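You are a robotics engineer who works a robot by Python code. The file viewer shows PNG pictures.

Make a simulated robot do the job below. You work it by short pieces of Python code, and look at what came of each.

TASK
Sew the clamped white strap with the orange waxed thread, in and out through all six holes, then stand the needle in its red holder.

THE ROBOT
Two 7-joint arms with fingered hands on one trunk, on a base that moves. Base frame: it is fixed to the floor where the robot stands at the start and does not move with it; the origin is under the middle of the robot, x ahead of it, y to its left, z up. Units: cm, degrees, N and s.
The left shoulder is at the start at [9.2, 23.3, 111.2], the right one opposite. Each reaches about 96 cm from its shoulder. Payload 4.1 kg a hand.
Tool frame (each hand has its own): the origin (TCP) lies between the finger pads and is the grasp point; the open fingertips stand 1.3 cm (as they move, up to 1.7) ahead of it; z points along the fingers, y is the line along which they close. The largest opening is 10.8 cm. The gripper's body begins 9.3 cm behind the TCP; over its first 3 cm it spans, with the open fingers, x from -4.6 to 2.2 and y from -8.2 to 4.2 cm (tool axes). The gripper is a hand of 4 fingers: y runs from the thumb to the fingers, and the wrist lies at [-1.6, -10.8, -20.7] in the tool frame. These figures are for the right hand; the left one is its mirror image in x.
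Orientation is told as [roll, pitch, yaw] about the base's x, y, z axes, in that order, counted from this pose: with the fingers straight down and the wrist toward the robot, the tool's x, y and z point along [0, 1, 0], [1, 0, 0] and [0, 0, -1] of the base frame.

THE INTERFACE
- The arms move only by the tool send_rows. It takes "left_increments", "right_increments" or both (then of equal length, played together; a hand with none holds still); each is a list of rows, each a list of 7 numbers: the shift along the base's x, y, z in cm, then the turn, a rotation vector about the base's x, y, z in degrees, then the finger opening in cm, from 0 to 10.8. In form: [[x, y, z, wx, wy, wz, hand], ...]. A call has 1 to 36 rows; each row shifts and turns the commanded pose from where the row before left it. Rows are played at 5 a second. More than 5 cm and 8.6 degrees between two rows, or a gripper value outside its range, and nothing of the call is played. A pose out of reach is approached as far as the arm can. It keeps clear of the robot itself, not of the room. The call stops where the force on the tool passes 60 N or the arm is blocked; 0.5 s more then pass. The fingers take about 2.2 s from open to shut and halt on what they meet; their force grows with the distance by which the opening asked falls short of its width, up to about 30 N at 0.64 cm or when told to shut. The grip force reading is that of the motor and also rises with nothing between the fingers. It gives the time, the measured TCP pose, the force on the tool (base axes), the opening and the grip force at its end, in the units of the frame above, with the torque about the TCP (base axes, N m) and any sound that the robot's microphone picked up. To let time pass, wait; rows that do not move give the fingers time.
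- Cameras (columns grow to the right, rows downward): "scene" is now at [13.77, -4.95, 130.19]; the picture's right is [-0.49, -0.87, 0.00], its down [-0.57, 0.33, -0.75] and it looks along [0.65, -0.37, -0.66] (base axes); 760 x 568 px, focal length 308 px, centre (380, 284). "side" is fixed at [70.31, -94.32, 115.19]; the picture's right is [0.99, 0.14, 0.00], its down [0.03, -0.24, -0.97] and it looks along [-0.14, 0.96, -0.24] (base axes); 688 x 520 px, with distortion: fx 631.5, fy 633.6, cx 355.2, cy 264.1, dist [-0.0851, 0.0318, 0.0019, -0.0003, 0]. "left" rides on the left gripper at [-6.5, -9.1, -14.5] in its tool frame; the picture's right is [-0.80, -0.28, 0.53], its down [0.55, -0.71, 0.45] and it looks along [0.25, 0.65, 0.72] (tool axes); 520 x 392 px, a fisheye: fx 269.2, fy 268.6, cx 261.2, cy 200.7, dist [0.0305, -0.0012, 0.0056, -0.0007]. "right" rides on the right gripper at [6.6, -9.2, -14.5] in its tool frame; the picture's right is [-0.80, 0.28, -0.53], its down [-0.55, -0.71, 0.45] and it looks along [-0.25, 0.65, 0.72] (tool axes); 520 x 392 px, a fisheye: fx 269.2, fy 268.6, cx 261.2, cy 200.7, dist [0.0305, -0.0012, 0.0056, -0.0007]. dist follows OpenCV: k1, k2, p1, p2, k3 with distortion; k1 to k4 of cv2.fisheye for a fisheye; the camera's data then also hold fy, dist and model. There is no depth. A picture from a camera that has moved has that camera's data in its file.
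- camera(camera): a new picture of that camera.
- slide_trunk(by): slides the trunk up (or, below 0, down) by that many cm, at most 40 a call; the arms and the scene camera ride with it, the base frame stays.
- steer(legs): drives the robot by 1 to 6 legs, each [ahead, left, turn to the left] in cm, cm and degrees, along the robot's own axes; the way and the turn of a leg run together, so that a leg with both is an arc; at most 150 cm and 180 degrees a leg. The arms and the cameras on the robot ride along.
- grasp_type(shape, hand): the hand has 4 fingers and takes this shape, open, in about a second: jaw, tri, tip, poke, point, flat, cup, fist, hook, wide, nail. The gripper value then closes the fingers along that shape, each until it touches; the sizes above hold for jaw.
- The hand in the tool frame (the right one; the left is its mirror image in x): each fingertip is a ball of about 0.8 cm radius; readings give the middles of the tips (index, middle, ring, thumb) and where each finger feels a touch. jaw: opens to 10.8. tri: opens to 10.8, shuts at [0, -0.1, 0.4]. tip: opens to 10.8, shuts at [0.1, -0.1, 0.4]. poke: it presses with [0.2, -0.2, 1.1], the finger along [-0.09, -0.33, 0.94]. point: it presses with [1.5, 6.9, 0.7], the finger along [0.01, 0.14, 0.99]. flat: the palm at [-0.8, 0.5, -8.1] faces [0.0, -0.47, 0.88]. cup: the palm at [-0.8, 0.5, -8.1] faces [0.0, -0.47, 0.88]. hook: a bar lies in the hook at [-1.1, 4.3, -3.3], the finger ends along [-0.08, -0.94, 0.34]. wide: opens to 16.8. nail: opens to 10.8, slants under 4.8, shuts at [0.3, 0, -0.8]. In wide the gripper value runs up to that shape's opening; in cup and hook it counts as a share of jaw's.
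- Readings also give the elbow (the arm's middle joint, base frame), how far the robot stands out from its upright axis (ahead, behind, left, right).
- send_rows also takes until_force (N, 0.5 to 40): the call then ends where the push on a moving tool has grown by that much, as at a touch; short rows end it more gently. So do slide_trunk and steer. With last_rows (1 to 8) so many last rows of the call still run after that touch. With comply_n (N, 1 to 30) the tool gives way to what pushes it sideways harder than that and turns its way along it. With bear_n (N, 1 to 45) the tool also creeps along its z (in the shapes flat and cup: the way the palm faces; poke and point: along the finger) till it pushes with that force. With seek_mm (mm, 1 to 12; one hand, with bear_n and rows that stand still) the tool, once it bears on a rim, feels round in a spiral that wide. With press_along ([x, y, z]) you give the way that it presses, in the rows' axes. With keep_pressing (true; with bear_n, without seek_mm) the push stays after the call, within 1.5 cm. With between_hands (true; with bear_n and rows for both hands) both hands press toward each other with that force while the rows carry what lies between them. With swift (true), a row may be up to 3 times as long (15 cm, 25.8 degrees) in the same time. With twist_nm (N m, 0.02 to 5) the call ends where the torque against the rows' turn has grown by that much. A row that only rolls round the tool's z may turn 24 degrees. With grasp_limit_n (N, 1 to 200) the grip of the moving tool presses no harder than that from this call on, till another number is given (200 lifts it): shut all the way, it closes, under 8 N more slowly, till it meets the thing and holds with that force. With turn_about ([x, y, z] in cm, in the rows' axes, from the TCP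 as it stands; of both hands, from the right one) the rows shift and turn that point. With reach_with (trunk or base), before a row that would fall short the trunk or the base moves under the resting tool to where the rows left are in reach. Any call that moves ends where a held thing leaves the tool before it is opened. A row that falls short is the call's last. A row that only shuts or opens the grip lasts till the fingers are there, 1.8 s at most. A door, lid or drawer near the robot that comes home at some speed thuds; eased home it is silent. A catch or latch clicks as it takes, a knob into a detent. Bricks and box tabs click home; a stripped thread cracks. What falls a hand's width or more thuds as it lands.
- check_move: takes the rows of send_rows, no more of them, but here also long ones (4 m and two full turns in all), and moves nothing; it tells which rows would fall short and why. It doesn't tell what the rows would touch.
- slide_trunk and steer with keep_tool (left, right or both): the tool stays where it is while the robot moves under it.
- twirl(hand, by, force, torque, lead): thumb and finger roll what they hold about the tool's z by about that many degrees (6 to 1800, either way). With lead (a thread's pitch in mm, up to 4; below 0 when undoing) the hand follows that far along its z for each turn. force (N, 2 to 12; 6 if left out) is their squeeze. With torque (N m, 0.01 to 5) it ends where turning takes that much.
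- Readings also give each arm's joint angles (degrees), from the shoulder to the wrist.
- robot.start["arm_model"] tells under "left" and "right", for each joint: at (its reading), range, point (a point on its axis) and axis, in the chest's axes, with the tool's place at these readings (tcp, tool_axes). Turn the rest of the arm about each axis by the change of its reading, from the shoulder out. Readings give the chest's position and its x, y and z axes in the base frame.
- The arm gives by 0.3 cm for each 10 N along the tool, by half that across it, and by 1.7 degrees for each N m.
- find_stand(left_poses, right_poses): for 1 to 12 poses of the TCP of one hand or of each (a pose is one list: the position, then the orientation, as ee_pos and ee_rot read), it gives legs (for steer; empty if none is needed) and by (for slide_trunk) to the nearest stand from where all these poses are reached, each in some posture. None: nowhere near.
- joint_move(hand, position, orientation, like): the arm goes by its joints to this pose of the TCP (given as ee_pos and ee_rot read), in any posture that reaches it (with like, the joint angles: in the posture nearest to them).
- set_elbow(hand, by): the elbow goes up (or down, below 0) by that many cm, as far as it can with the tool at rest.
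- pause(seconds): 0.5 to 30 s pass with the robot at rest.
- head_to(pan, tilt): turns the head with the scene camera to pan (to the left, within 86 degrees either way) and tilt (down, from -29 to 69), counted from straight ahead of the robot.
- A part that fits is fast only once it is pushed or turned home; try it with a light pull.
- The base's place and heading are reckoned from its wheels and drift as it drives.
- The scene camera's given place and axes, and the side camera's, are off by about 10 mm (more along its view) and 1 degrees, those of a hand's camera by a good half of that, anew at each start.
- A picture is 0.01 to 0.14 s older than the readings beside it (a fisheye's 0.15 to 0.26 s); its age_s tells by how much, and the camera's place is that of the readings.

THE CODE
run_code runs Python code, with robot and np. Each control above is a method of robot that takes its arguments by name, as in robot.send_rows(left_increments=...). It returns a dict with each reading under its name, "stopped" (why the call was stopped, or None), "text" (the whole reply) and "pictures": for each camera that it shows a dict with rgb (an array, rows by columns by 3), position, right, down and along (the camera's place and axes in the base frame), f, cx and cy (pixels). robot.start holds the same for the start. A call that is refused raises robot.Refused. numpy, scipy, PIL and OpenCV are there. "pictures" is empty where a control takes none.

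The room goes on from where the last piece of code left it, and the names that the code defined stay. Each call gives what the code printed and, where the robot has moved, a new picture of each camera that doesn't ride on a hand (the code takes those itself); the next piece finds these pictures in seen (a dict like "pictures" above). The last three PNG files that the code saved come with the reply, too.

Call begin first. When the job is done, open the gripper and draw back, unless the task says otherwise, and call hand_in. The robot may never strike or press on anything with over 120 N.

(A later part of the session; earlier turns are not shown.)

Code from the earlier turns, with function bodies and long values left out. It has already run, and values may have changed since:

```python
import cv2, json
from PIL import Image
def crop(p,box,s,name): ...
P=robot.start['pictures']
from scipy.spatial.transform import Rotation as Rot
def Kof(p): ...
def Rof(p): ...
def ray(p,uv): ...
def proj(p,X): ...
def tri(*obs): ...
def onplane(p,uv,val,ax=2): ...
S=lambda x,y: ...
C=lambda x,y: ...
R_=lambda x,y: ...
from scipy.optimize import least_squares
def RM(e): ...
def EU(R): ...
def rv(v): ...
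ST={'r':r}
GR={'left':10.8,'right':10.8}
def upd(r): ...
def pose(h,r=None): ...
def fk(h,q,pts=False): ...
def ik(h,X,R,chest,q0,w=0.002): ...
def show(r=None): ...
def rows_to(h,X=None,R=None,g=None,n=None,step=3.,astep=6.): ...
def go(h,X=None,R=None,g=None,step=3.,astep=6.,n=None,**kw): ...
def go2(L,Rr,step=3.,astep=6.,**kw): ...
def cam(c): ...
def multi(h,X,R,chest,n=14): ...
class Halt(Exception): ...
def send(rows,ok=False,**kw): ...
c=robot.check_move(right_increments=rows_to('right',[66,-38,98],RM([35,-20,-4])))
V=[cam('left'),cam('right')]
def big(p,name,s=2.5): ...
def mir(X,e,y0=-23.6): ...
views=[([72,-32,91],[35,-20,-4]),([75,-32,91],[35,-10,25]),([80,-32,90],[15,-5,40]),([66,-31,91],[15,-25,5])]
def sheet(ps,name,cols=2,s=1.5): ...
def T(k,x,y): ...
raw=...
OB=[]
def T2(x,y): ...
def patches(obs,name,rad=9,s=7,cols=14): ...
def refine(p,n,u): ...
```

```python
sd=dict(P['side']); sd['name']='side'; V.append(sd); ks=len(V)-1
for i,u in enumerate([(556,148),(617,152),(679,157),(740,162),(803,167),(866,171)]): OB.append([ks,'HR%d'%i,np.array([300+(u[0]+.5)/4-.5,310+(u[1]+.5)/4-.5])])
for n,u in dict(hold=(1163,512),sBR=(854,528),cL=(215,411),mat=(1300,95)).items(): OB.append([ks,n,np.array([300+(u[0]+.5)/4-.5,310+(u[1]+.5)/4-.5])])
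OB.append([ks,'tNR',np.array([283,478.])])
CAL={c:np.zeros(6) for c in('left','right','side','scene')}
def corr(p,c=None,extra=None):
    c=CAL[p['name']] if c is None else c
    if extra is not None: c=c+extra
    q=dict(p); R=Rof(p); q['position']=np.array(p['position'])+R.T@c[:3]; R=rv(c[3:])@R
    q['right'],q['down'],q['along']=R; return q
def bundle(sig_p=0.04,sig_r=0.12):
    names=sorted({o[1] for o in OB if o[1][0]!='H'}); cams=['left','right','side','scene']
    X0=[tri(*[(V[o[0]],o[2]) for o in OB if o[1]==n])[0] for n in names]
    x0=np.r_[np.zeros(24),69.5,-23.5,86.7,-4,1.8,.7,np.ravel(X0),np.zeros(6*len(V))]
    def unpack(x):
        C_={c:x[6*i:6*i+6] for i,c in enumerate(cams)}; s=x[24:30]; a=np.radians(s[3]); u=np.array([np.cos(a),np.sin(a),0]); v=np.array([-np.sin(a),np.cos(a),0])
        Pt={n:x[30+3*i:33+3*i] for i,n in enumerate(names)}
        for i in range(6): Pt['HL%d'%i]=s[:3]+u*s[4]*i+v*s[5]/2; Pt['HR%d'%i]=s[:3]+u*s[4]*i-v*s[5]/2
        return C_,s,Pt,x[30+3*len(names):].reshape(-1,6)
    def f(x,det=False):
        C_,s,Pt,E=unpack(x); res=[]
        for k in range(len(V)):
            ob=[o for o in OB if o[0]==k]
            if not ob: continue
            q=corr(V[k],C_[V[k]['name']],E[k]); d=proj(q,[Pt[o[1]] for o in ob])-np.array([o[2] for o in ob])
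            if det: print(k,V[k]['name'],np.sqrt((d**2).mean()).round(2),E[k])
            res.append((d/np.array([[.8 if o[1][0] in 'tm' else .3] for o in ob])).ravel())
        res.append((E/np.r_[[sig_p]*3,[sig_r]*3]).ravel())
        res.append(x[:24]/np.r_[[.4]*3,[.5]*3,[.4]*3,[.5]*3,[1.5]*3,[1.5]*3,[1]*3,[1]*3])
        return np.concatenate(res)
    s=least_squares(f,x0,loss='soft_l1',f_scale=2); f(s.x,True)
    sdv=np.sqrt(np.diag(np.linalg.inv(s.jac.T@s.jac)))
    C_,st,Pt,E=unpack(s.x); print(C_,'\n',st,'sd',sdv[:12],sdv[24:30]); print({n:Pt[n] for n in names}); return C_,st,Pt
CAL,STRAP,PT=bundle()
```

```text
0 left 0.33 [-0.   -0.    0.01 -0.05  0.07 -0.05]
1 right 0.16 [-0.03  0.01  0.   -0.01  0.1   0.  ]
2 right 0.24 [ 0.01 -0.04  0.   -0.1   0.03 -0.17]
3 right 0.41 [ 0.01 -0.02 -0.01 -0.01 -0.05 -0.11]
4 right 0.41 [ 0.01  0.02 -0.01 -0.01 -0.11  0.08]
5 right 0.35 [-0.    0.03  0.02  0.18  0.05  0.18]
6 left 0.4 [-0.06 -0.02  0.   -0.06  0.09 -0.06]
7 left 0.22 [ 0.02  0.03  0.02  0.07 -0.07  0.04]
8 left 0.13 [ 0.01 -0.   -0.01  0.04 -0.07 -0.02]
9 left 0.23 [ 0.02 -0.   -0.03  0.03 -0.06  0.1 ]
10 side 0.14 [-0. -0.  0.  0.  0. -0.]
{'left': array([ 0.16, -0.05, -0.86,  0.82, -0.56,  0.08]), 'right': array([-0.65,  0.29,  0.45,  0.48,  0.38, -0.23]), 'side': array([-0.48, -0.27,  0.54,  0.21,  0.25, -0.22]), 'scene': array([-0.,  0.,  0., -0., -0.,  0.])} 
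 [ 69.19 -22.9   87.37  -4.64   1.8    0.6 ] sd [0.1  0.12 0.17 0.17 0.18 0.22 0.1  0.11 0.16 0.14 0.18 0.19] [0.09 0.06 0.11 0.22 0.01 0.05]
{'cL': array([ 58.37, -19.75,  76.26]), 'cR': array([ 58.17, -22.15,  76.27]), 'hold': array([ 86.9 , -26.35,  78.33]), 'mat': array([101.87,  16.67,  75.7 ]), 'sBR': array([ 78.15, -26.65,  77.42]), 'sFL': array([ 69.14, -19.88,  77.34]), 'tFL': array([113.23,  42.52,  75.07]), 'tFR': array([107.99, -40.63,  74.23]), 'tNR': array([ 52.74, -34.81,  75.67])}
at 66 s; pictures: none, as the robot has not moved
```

```python
r=go('left',[64,-8,97],RM([-35,-20,-4]),step=2,astep=4)
r=upd(robot.grasp_type(shape='nail',hand='right')); GR['right']=1.3
print(robot.check_move(right_increments=rows_to('right',[59,-27,86],RM([0,0,-6])))['text'])
r=go('right',[58,-30,92],RM([0,0,-6]),step=2,astep=4)
r=go('right',[59,-27,82],RM([0,0,-6]),step=1.5,astep=4); r=go('right',[59,-27,82],RM([0,0,-6]),n=2); show()
print(r['right_fingertips'])
a=cam('right'); s_=cam('side'); V.append(a)
big(a,'a.png'); crop(s_,(280,250,500,500),4,'b.png'); crop(a,(140,180,340,380),6,'c.png')
```

```text
every row is in reach
right fingertips at the last pose, as now bent (base frame): [[65.2, -27.5, 85.8], [58.7, -27.6, 91.2], [58.1, -29.4, 92.1], [53.0, -26.8, 85.9]]
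t 74.0 stopped None
  left [64.11, -8.08, 96.97] [-35.2, -19.9, -4.2] F [-0.4, 0.2, -0.5] w 1.78 gf 0.1 tip q [33.6, 57.6, -30.7, 133.8, 33.4, -57.1, 79.1] elb [32.35, 32.07, 94.03]
  right [59.0, -26.87, 81.95] [0.0, -0.4, -6.1] F [0.1, -1.0, -0.4] w 1.26 gf 0.1 nail q [111.9, 34.7, -115.6, 106.9, -118.4, 54.6, -68.2] elb [43.27, -49.96, 126.83]
[[0.32, 1.4, -0.73], [-0.91, -0.42, -5.1], [-2.69, -0.85, -6.01], [0.05, -1.5, -0.89]]
at 74 s; pictures: scene, side, a.png, b.png, c.png
```

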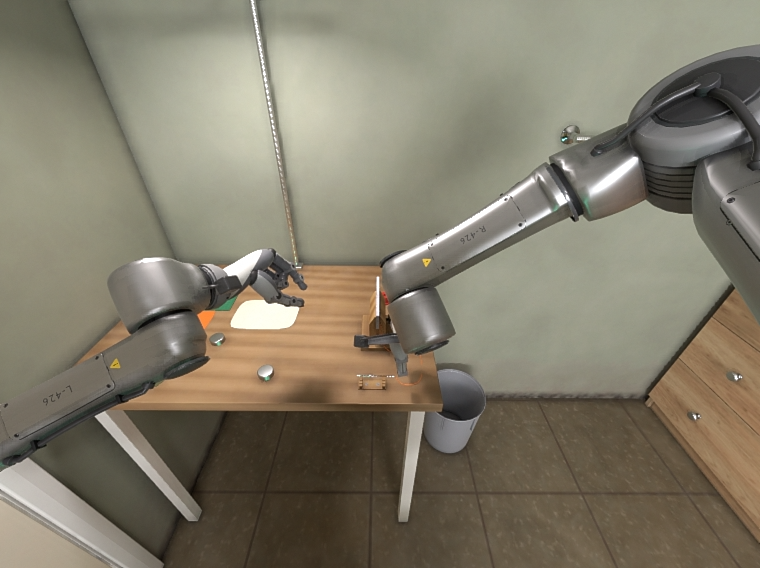

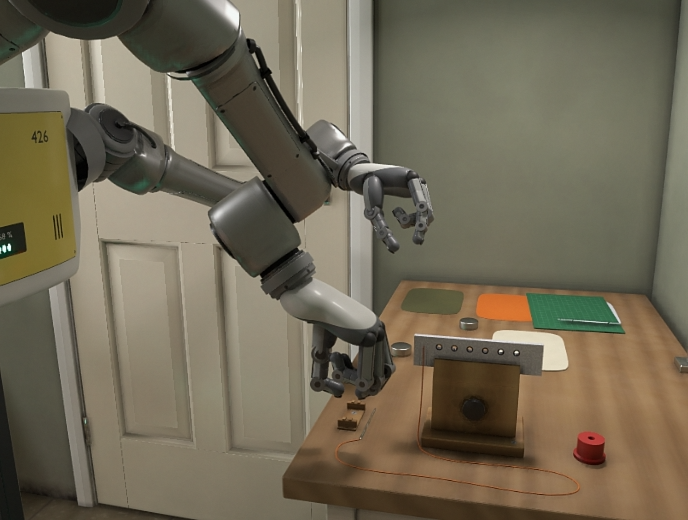

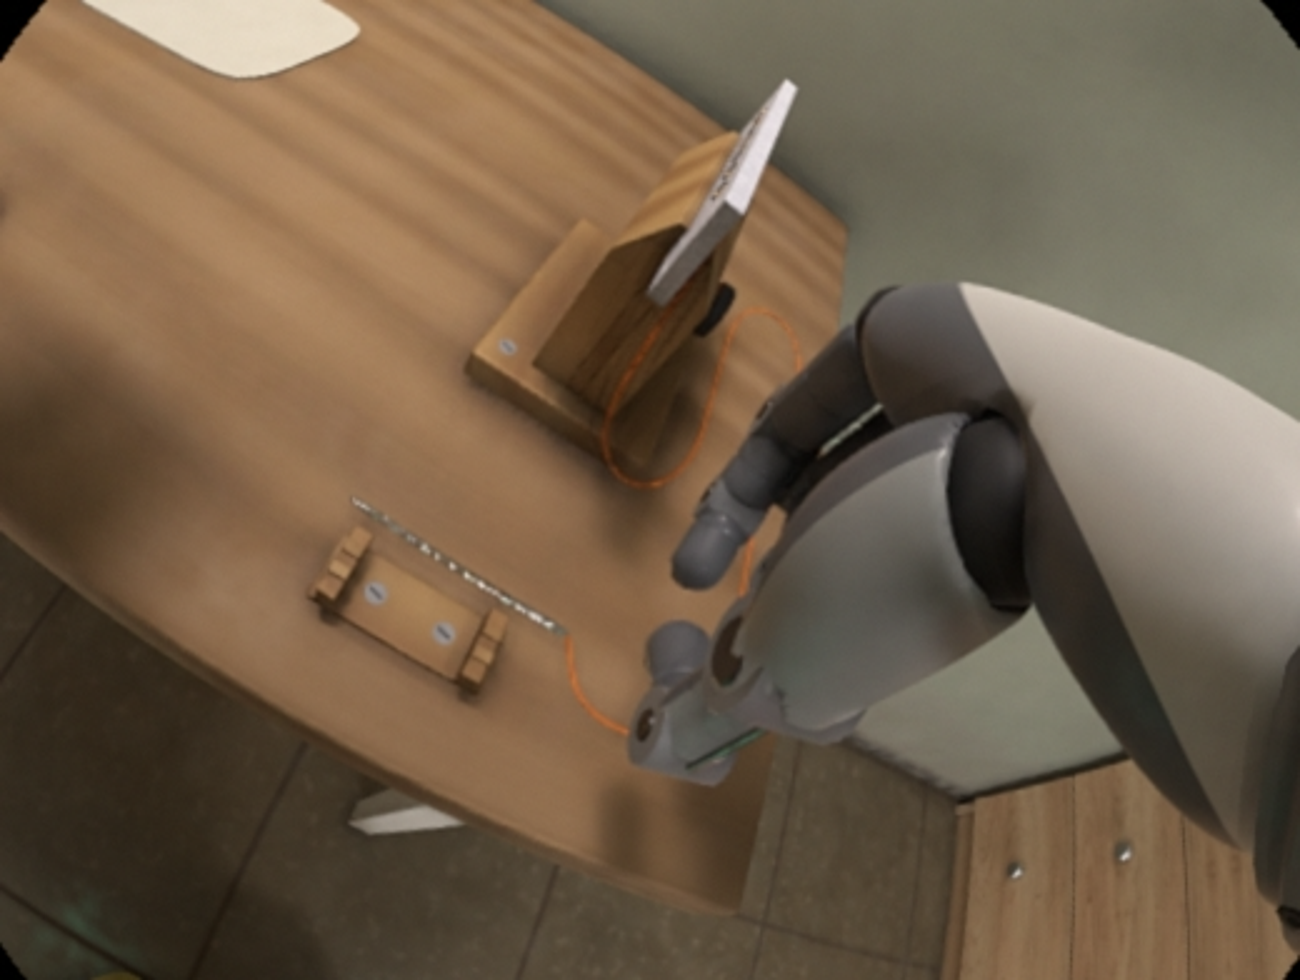

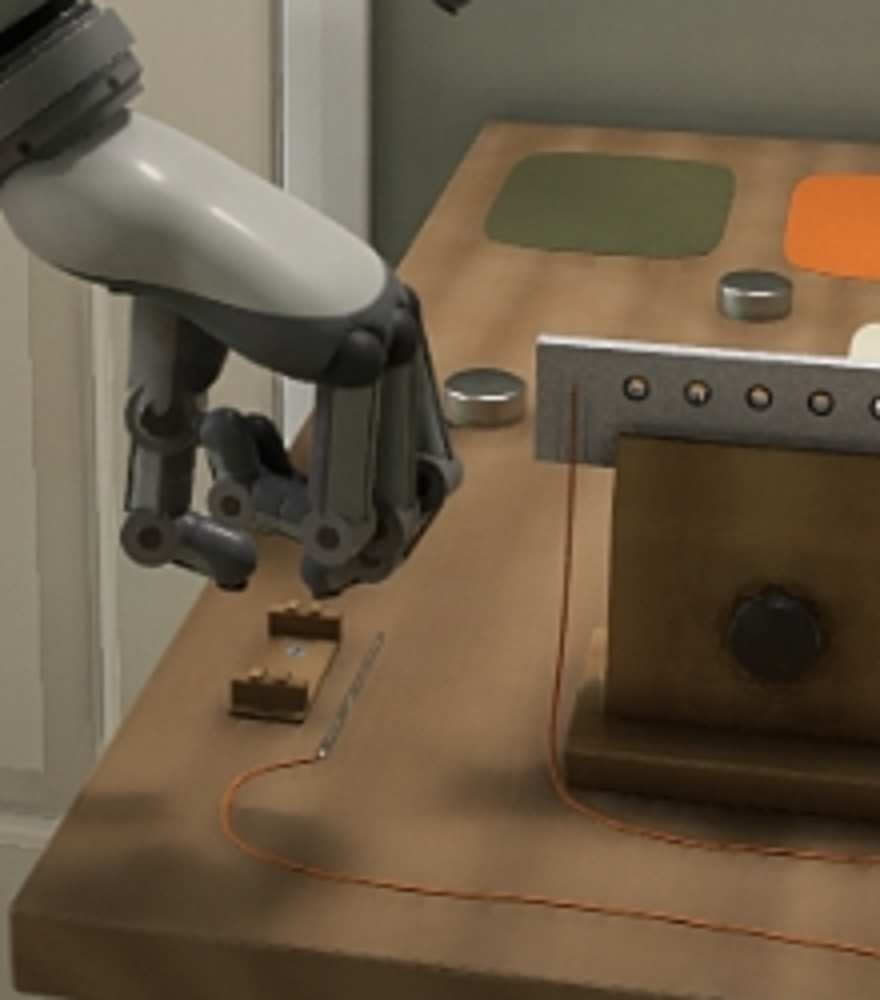

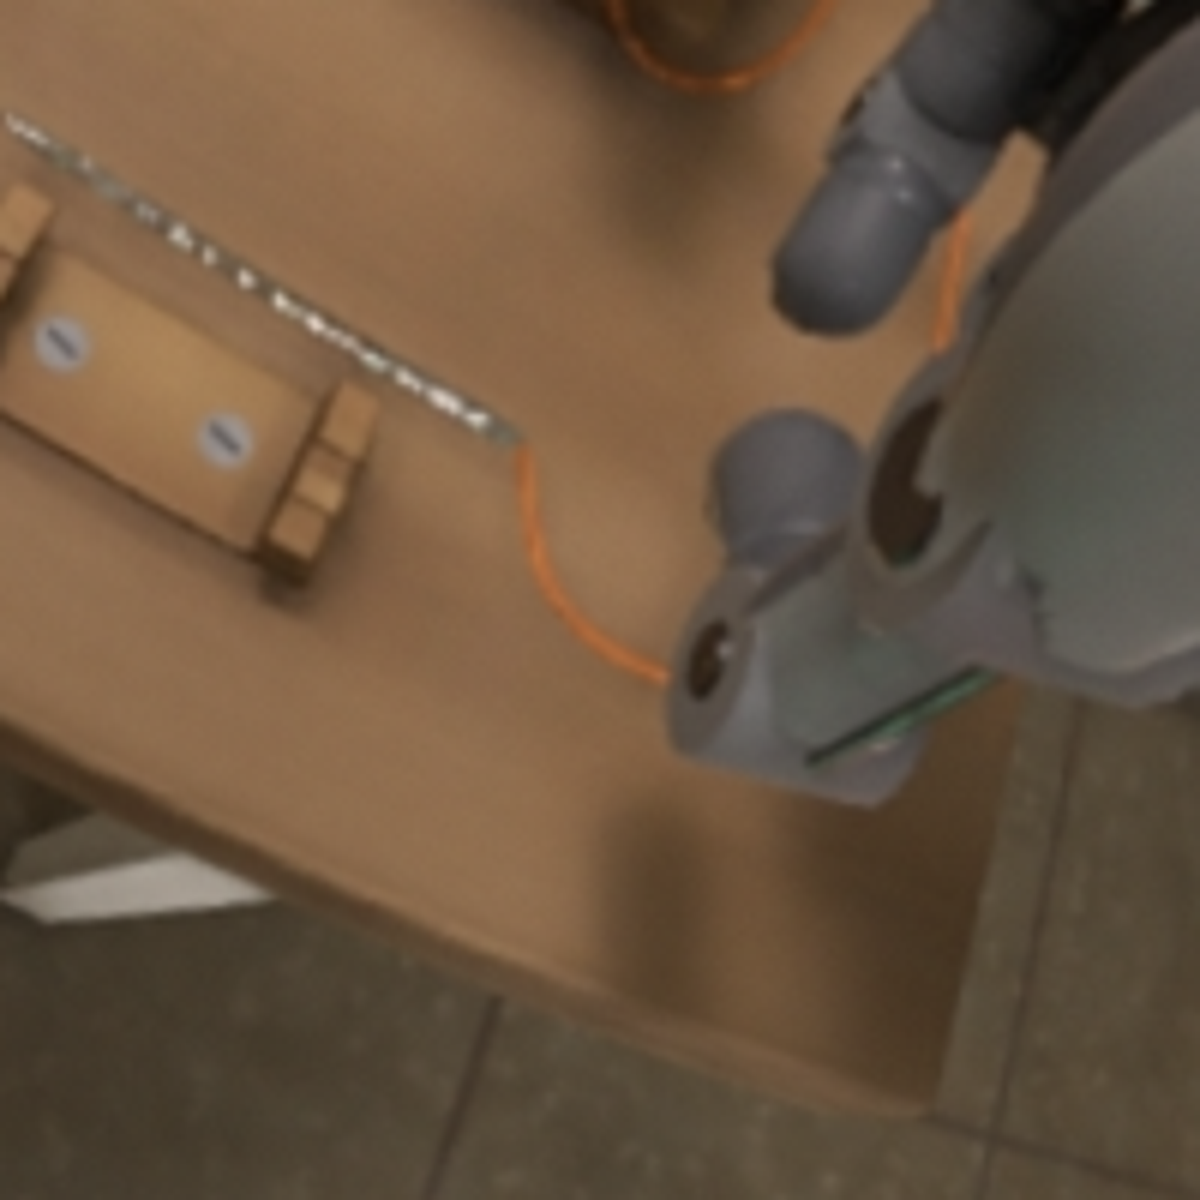

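```python
k=len(V)-1
for n,u in dict(sFL=(507,347),cL=(376,594),cR=(444,633),tFR=(849,230),tNR=(738,913)).items():
    OB.append([k,n,refine(V[k],n,T2(*u))])
CAL,STRAP,PT=bundle()
def zoom(p,c,rad,s,name=None,marks=(),grid=10):
    u0=np.array(c,float)-rad; u0=np.round(u0)
    M=np.array([[1/s,0,u0[0]],[0,1/s,u0[1]]])
    t=cv2.warpAffine(p['rgb'],M,(int(2*rad*s),int(2*rad*s)),flags=cv2.INTER_CUBIC|cv2.WARP_INVERSE_MAP)
    if grid:
        for ax in (0,1):
            for v in range(int(np.ceil(u0[ax]/grid)*grid),int(u0[ax]+2*rad),grid):
                w=int((v-u0[ax])*s)
                if ax==0: cv2.line(t,(w,0),(w,6),(255,255,0),1); cv2.putText(t,str(v),(w-12,18),0,.38,(255,255,0),1)
                else: cv2.line(t,(0,w),(6,w),(255,255,0),1); cv2.putText(t,str(v),(8,w+4),0,.38,(255,255,0),1)
    for m in marks:
        w=(np.array(m)-u0)*s; cv2.circle(t,(int(w[0]*16),int(w[1]*16)),2*16,(0,255,0),1,cv2.LINE_AA,4)
    if name: Image.fromarray(t).save(name)
    return t
tl=[]
for k in (4,5,8,9,10,11):
    q=corr(V[k]); c=proj(q,[59.5,-21.5,76])[0]; tl.append(zoom(q,c,55,5)); print(k,np.round(c-55))
sheet(tl,'a.png',3,1)
```

```text
0 left 0.23 [-0.01 -0.    0.01 -0.03  0.07 -0.04]
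1 right 0.16 [-0.03  0.01  0.    0.01  0.1  -0.01]
2 right 0.24 [ 0.01 -0.05 -0.   -0.1   0.05 -0.19]
3 right 0.39 [ 0.03 -0.03 -0.01 -0.06 -0.08 -0.08]
4 right 0.41 [ 0.    0.02 -0.01 -0.07 -0.13  0.1 ]
5 right 0.34 [-0.04  0.01  0.02  0.18  0.09  0.11]
6 left 0.41 [-0.06 -0.02  0.   -0.07  0.08 -0.06]
7 left 0.3 [ 0.    0.02  0.01  0.08 -0.04  0.02]
8 left 0.13 [ 0.02  0.   -0.    0.04 -0.08 -0.05]
9 left 0.51 [ 0.03 -0.   -0.03  0.02 -0.07  0.15]
10 side 0.17 [-0.  0.  0.  0.  0. -0.]
11 right 0.48 [ 0.02  0.03  0.    0.09 -0.01  0.02]
{'left': array([ 0.07,  0.07, -0.68,  0.76, -0.62,  0.13]), 'right': array([-0.6 ,  0.42,  0.65,  0.43,  0.42, -0.4 ]), 'side': array([-0.5 ,  0.1 ,  0.65,  0.04,  0.13, -0.21]), 'scene': array([-0., -0.,  0.,  0., -0., -0.])} 
 [ 69.31 -22.88  87.24  -4.68   1.79   0.65] sd [0.09 0.11 0.13 0.16 0.18 0.19 0.09 0.08 0.13 0.13 0.16 0.17] [0.08 0.06 0.09 0.2  0.01 0.05]
{'cL': array([ 58.51, -19.72,  76.16]), 'cR': array([ 58.31, -22.11,  76.16]), 'hold': array([ 86.99, -26.33,  78.2 ]), 'mat': array([102.05,  16.71,  75.67]), 'sBR': array([ 78.26, -26.63,  77.29]), 'sFL': array([ 69.26, -19.85,  77.23]), 'tFL': array([113.43,  42.57,  75.13]), 'tFR': array([106.72, -39.94,  75.06]), 'tNR': array([ 52.88, -34.85,  75.59])}
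4 [-36. 235.]
5 [ 36. 301.]
8 [433. 239.]
9 [341. 307.]
10 [304. 366.]
11 [120. 183.]
at 74 s; pictures: a.png
```

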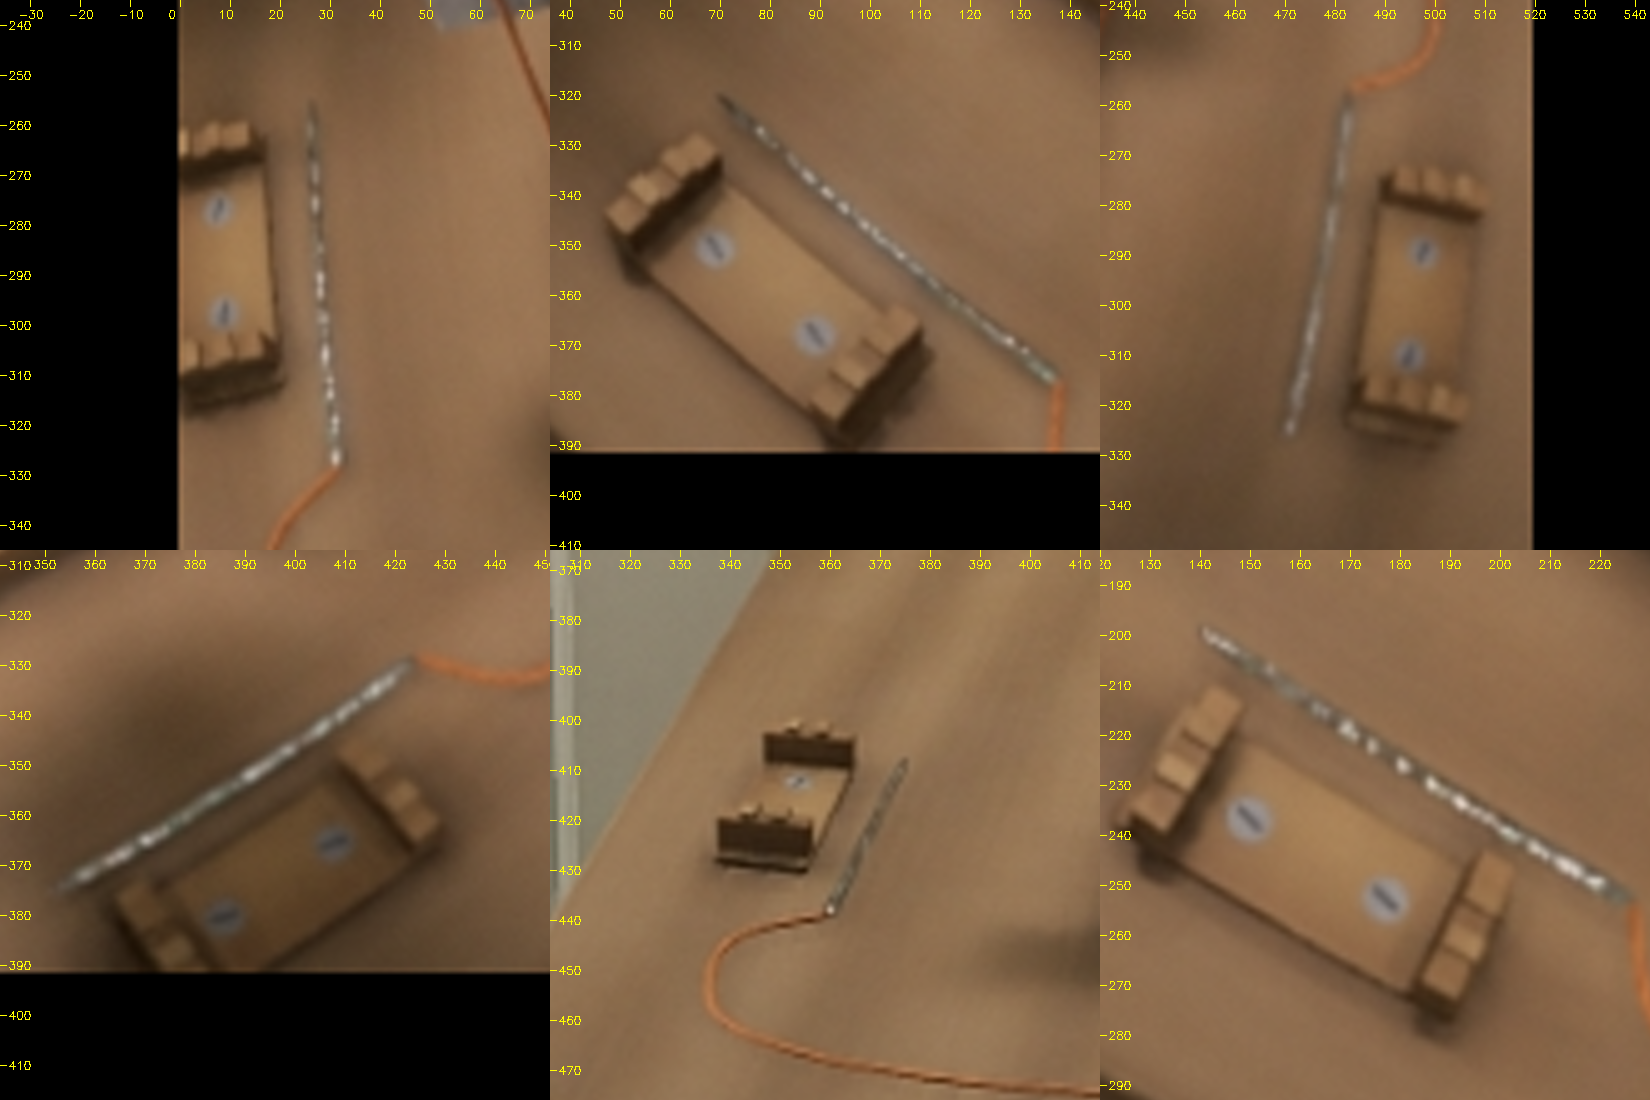

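```python
org={4:(-36,235,0,0),5:(36,301,550,0),8:(433,239,1100,0),9:(341,307,0,550),10:(304,366,550,550),11:(120,183,1100,550)}
def Z(k,x,y): o=org[k]; return corr(V[k]),(o[0]+(x-o[2])/5,o[1]+(y-o[3])/5)
tip0,e=tri(Z(4,312,103),Z(5,719,96),Z(8,1289,435),Z(9,57,891),Z(10,906,759),Z(11,1201,629)); print(tip0,e)
eye0,e=tri(Z(4,337,468),Z(5,1059,380),Z(8,1350,92),Z(9,415,661),Z(10,830,913),Z(11,1631,898)); print(eye0,e)
print(np.linalg.norm(tip0-eye0),np.degrees(np.arctan2(*(tip0-eye0)[[0,1]])))
print('post -y, top outer far corner',tri(Z(10,813,825),Z(11,1514,868),Z(5,922,324)))
print('post -y, top outer near corner',tri(Z(10,718,822),Z(11,1455,1005),Z(5,838,422)))
print('post +y, top inner far corner',tri(Z(10,855,740),Z(11,1243,703),Z(5,720,152)))
print('post -y, foot far', onplane(*Z(10,808,873),75.8), 'near',onplane(*Z(10,715,866),75.8))
print('post -y, inner top far',tri(Z(11,1490,850),Z(5,900,305)))
```

```text
[ 61.13 -17.64  76.02] [0.09 0.08 0.01 0.04 0.05 0.01]
[ 60.22 -25.92  75.99] [0.21 0.1  0.05 0.11 0.02 0.09]
8.324700120265389 6.312492116949462
post -y, top outer far corner (array([ 59.45, -23.61,  77.  ]), array([0.06, 0.06, 0.05]))
post -y, top outer near corner (array([ 57.09, -23.47,  76.88]), array([0.01, 0.06, 0.07]))
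post +y, top inner far corner (array([ 59.9 , -18.83,  76.99]), array([0.03, 0.05, 0.03]))
post -y, foot far [ 59.39 -23.75  75.8 ] near [ 57.03 -23.73  75.8 ]
post -y, inner top far (array([ 59.55, -23.15,  76.92]), array([0.02, 0.02]))
at 74 s; pictures: none, as the robot has not moved
```

```python
def tips(h,st=None):
    st=st or ST['r']; p,R=pose(h,st); t=np.array(st[h+'_fingertips']); return p+t[[0,3]]@R.T
def ballpts(q,c,rad,n=24):
    d=c-q['position']; d/=np.linalg.norm(d); u=np.cross(d,[0,0,1.]); u/=np.linalg.norm(u); v=np.cross(d,u)
    a=np.linspace(0,2*np.pi,n,endpoint=False); return proj(q,c+rad*(np.outer(np.cos(a),u)+np.outer(np.sin(a),v)))
def tipview(p,h,rad=36,s=7):
    q=corr(p); t=tips(h,p['st']); m=np.vstack([ballpts(q,c,.76,16) for c in t])
    return zoom(q,proj(q,t.mean(0))[0],rad,s,marks=m)
tl=[tipview(V[11],'right'),tipview(V[2],'right'),tipview(V[6],'left')]
r=upd(robot.grasp_type(shape='nail',hand='left')); r=go('left',g=1.3,n=8); a=cam('left'); tl.append(tipview(a,'left')); LN=a
tl.append(tipview(s_,'right',rad=25,s=10))
r=upd(robot.grasp_type(shape='tip',hand='left')); r=go('left',g=1.5,n=8); a=cam('side'); tl.append(tipview(a,'left',rad=25,s=10))
sheet(tl,'a.png',3,1)
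```

```text
at 84 s; pictures: scene, side, a.png
```

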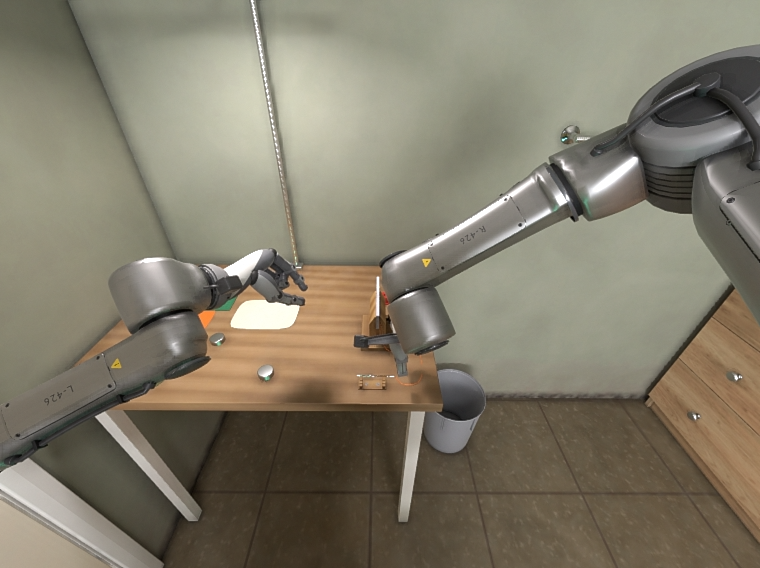

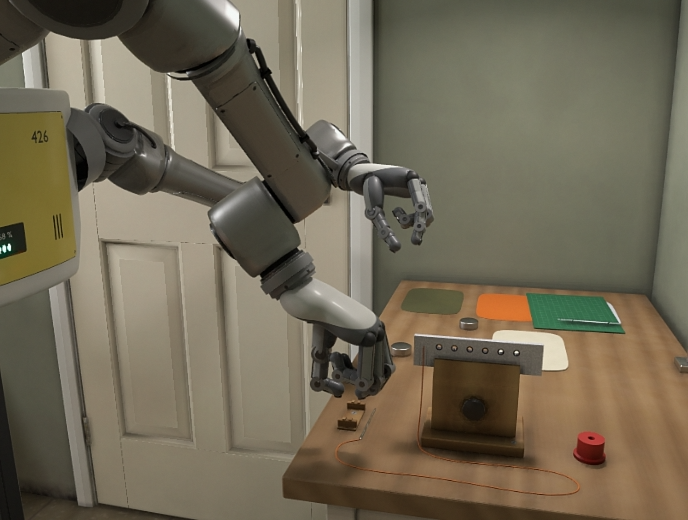

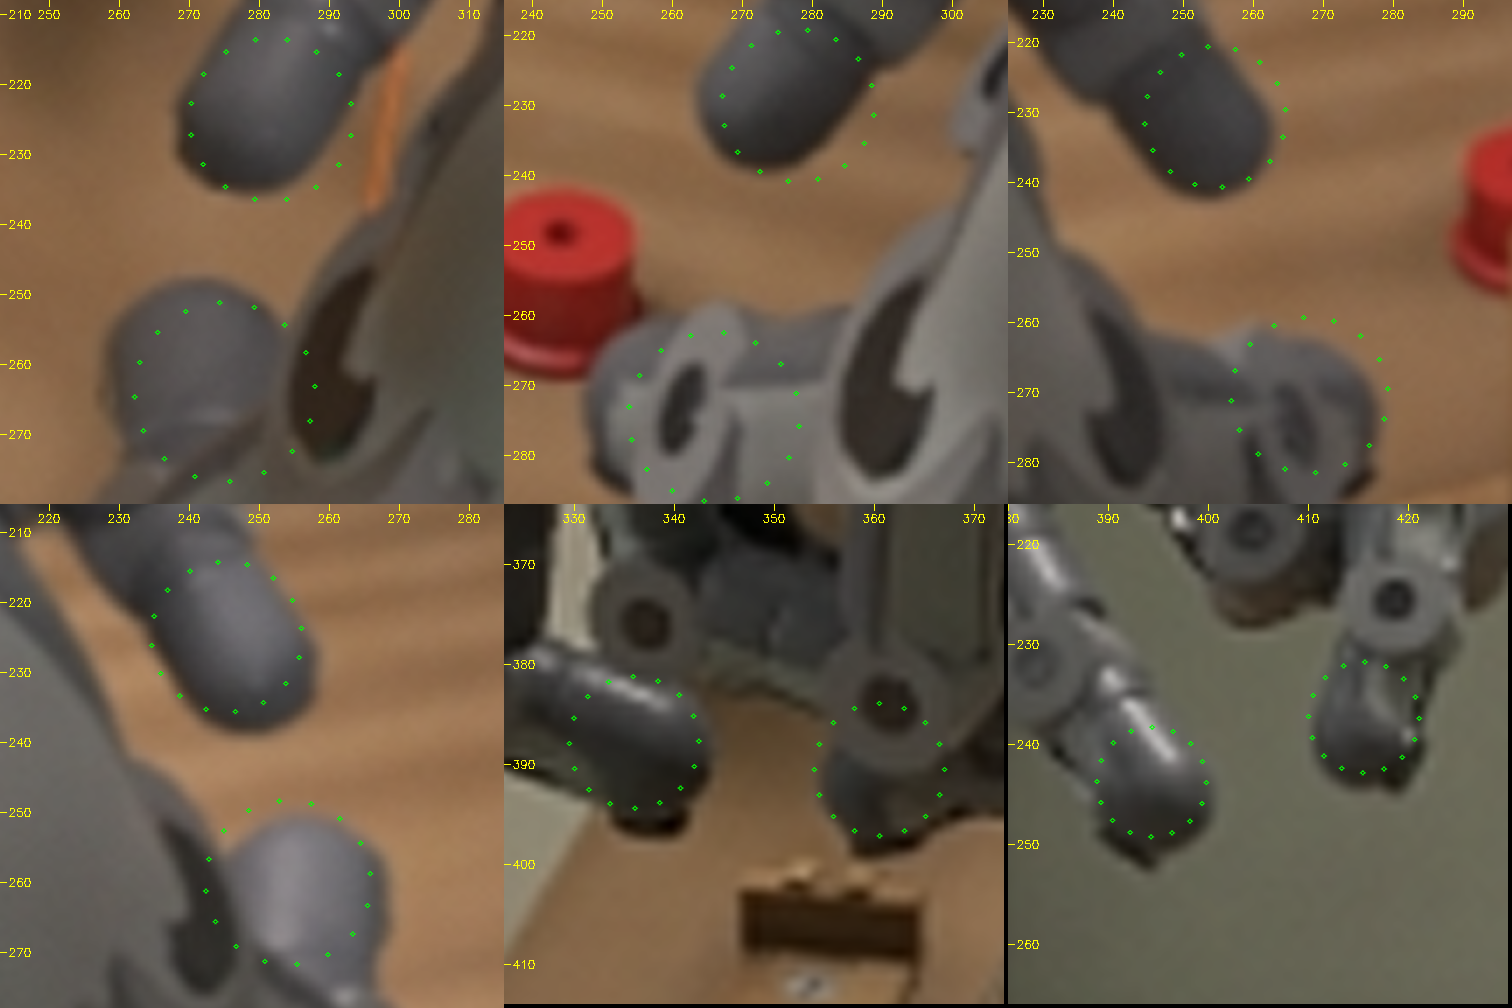

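```python
def fine(h,X,R,tol=.04,atol=.3,it=3,**kw):
    for i in range(it):
        p,Rc=pose(h)
        if np.linalg.norm(p-X)<tol and np.degrees(Rot.from_matrix(R@Rc.T).magnitude())<atol: break
        go(h,X,R,n=2,**kw)
    return ST['r']
u=(tip0-eye0)/np.linalg.norm(tip0-eye0); Rp=RM([0,0,-6.0])
Xp=eye0+0.95*u-Rp@np.array([.5,-.05,0]); Xp[2]=77.8
r=go('right',[Xp[0],Xp[1],80],Rp,step=1); r=go('right',Xp,Rp,step=.6); fine('right',Xp,Rp); show()
a=cam('right'); s_=cam('side'); l=cam('left')
q=corr(a); t=tips('right'); 
sheet([zoom(q,proj(q,Xp)[0],60,6,marks=proj(q,[tip0,eye0,eye0+.95*u,t[0],t[1],t[0]-[0,0,1.8],t[1]-[0,0,1.8]])),zoom(corr(s_),proj(corr(s_),Xp)[0],60,6)],'a.png',2,1)
```

```text
t 87.9 stopped None
  left [64.11, -8.08, 97.0] [-35.2, -19.9, -4.2] F [-0.6, -0.8, 1.0] w 1.35 gf 0.0 tip q [33.7, 57.4, -30.9, 133.7, 33.2, -57.2, 79.1] elb [32.27, 31.91, 94.12]
  right [60.47, -25.51, 77.85] [0.2, -0.2, -6.2] F [-0.3, -0.6, -0.7] w 1.26 gf 0.1 nail q [107.2, 30.2, -115.7, 101.6, -121.5, 54.3, -67.0] elb [44.95, -48.21, 123.11]
at 88 s; pictures: scene, side, a.png
```

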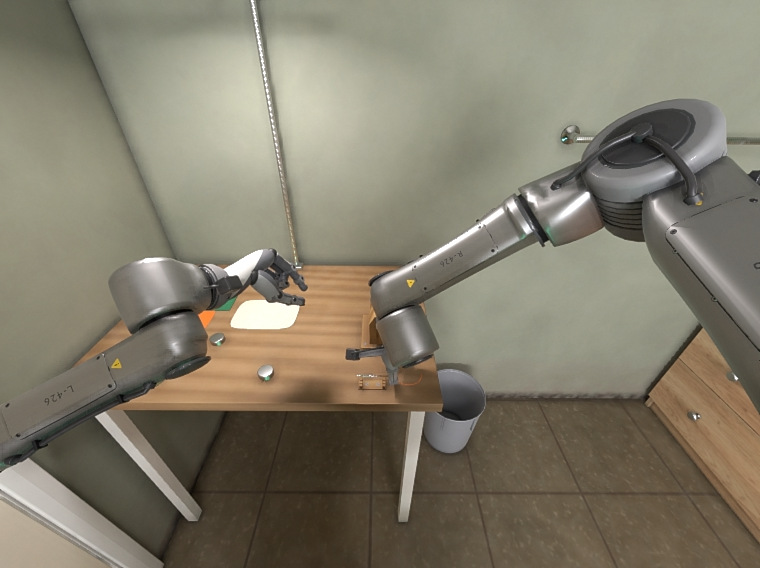

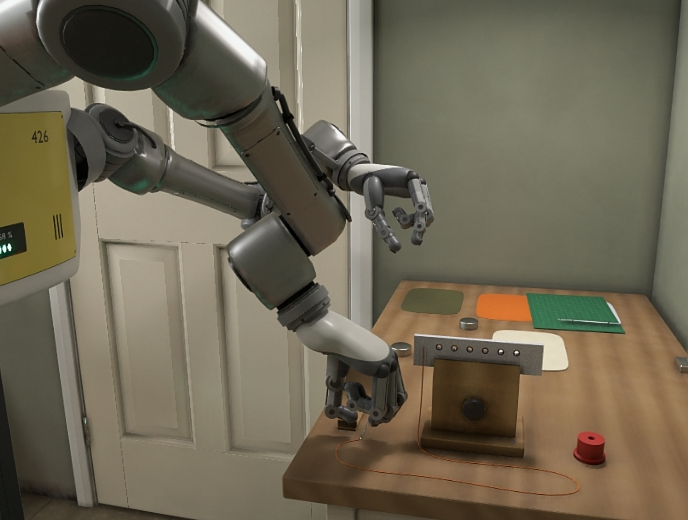

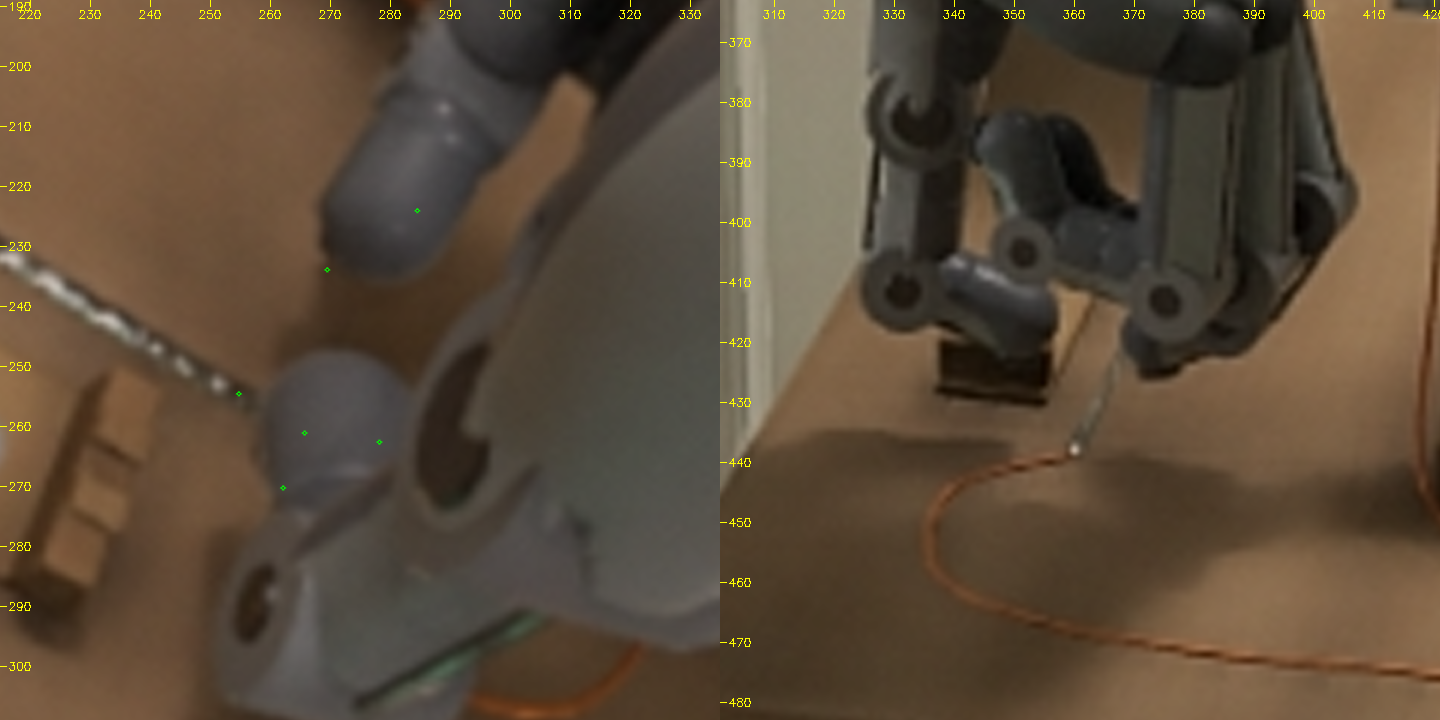

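```python
X=Xp.copy(); X[2]=76.35
r=go('right',X,Rp,step=.4,until_force=3,ok=True); show()
r=send({'right':[[0,0,0,0,0,0,1.3]]*5},bear_n=3,ok=True); show(); print(r['text'][-900:])
a=cam('right'); s_=cam('side'); q=corr(a)
sheet([zoom(q,proj(q,Xp)[0],60,6),zoom(corr(s_),proj(corr(s_),Xp)[0],60,6)],'a.png',2,1)
```

```text
t 89.1 stopped None
  left [64.11, -8.07, 96.99] [-35.2, -19.9, -4.2] F [-0.4, 0.5, 0.1] w 1.35 gf 0.1 tip q [33.7, 57.4, -30.9, 133.8, 33.2, -57.2, 79.1] elb [32.27, 31.91, 94.12]
  right [60.15, -25.45, 76.32] [-0.6, 0.3, -6.1] F [0.0, 0.3, -0.1] w 1.26 gf 0.1 nail q [106.3, 28.8, -116.7, 100.6, -121.8, 53.9, -66.5] elb [45.27, -47.39, 122.18]
t 90.3 stopped None
  left [64.1, -8.07, 96.99] [-35.2, -19.9, -4.2] F [0.4, 0.3, 0.7] w 1.35 gf 0.0 tip q [33.7, 57.4, -30.9, 133.7, 33.2, -57.2, 79.1] elb [32.27, 31.91, 94.12]
  right [60.29, -25.57, 75.94] [-0.5, 0.3, -6.0] F [0.1, 1.4, 1.6] w 1.39 gf 0.2 nail q [106.0, 28.6, -116.7, 100.5, -122.1, 53.9, -66.4] elb [45.11, -47.31, 122.26]
.2, 79.1]
left_elbow: [32.27, 31.91, 94.12]
right_ee_pos: [60.29, -25.57, 75.94]
right_ee_rot: [-0.5, 0.3, -6.0]
right_wrist_force: [0.1, 1.4, 1.6]
right_mean force: [0.55, 0.39, 1.4]
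right_torque: [0.0, -0.06, 0.01]
right_gripper_width: 1.39
right_gripper_force: 0.2
right_shape: nail
right_fingertips: [[0.2, 1.3, -0.79], [-0.91, -0.42, -5.1], [-2.69, -0.85, -6.01], [0.05, -1.5, -0.89]]
right_touch: [[0.61, 0.99, -0.02], -, -, -]
right_joint angles: [106.0, 28.6, -116.7, 100.5, -122.1, 53.9, -66.4]
right_elbow: [45.11, -47.31, 122.26]
right joints allow a turn about the tool's z of: [310.0, -150.0]
trunk travel left (down, up): [-60.0, 34.0]
robot x, y, heading: [1.22, -19.12, -4.0]
stands out: [65.9, 28.9, 61.3, 31.9]
chest position: [1.59, -19.0, 109.29]
chest axes: [[0.9973, -0.0736, -0.004], [0.0736, 0.9973, -0.0014], [0.0041, 0.0011, 1.0]]
head pan, tilt: [0.0, 35.1]
stops so far: 1
at 90 s; pictures: scene, side, a.png
```

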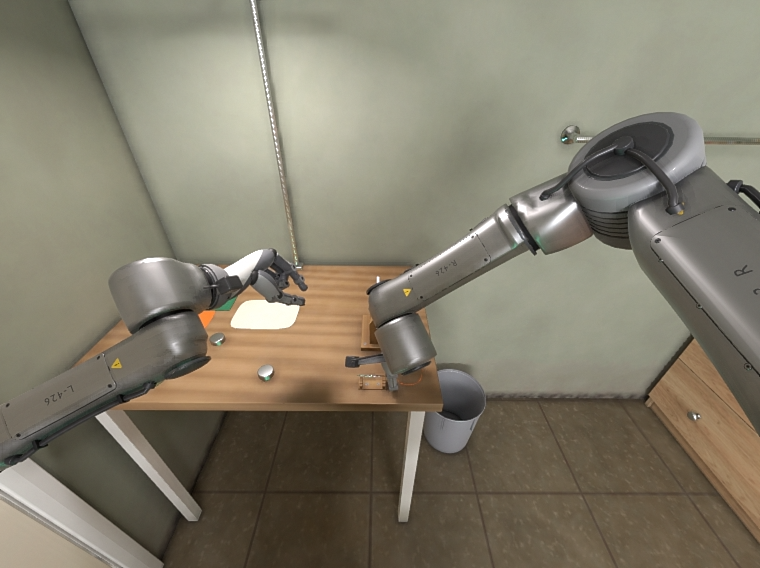

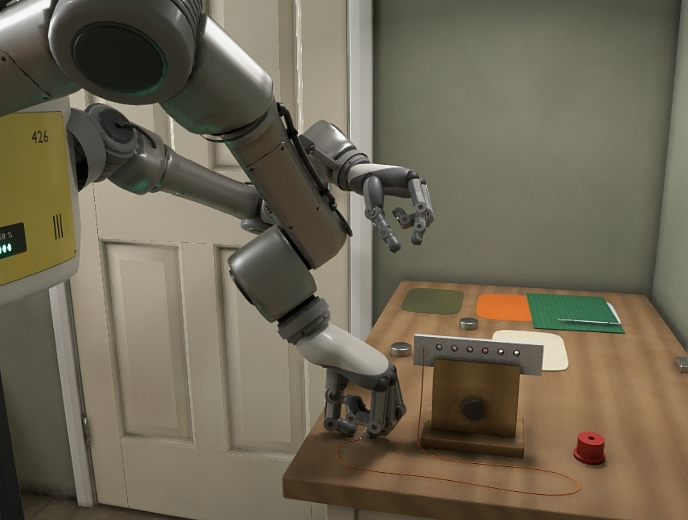

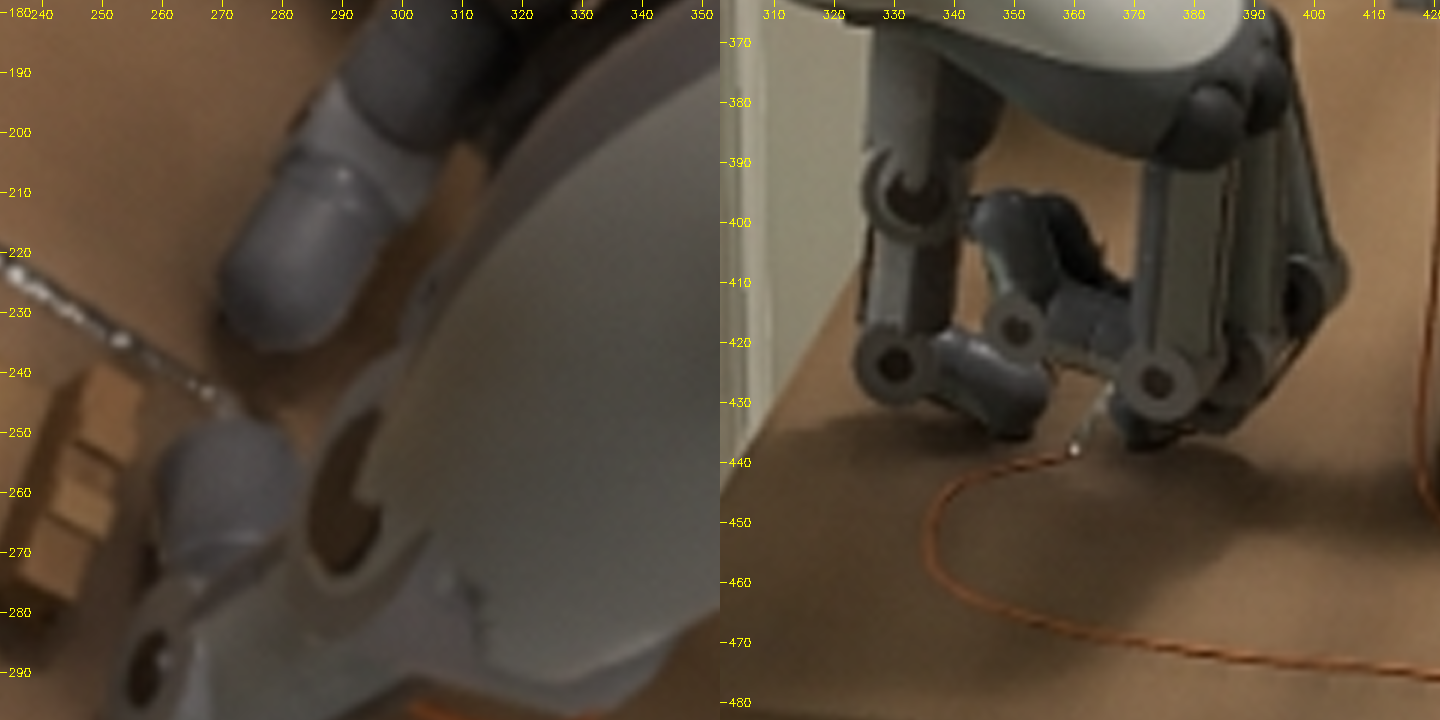

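```python
r=send({'right':[[0,0,0,0,0,0,1.3]]*3+[[0,0,0,0,0,0,0]]*8},bear_n=3,grasp_limit_n=5,ok=True); show(); print(r['right_fingertips'],r.get('right_touch'))
r=send({'right':[[0,0,.8,0,0,0,0]]*3},ok=True); show(); print(r['right_fingertips'],r.get('right_touch'))
a=cam('right'); s_=cam('side'); q=corr(a)
sheet([zoom(q,(235,225),72,5),zoom(corr(s_),proj(corr(s_),Xp)[0],60,6)],'a.png',2,1)
```

```text
t 93.1 stopped None
  left [64.1, -8.08, 97.0] [-35.2, -19.9, -4.2] F [-0.1, 0.7, 0.4] w 1.35 gf 0.1 tip q [33.7, 57.4, -30.9, 133.7, 33.2, -57.2, 79.1] elb [32.27, 31.91, 94.12]
  right [60.3, -25.62, 75.95] [-0.6, 0.3, -6.1] F [1.2, -1.1, 2.3] w 0.0 gf 4.8 nail q [106.0, 28.6, -116.7, 100.4, -122.1, 53.9, -66.4] elb [45.11, -47.31, 122.26]
[[0.38, 0.65, -0.74], [-0.88, -0.35, -6.1], [-2.68, -0.58, -6.85], [0.19, -0.68, -0.86]] None
t 94.1 stopped None
  left [64.1, -8.08, 97.01] [-35.2, -19.9, -4.2] F [0.5, 0.2, -0.8] w 1.35 gf 0.1 tip q [33.7, 57.4, -30.9, 133.7, 33.3, -57.2, 79.1] elb [32.27, 31.91, 94.12]
  right [60.24, -25.59, 78.39] [-0.6, 0.3, -6.1] F [-0.5, 0.4, 0.6] w 0.0 gf 4.9 nail q [108.3, 30.3, -116.0, 101.7, -119.5, 54.1, -68.3] elb [44.81, -47.69, 123.93]
[[0.38, 0.65, -0.74], [-0.88, -0.35, -6.1], [-2.68, -0.58, -6.85], [0.22, -0.6, -0.83]] None
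at 94 s; pictures: scene, side, a.png
```

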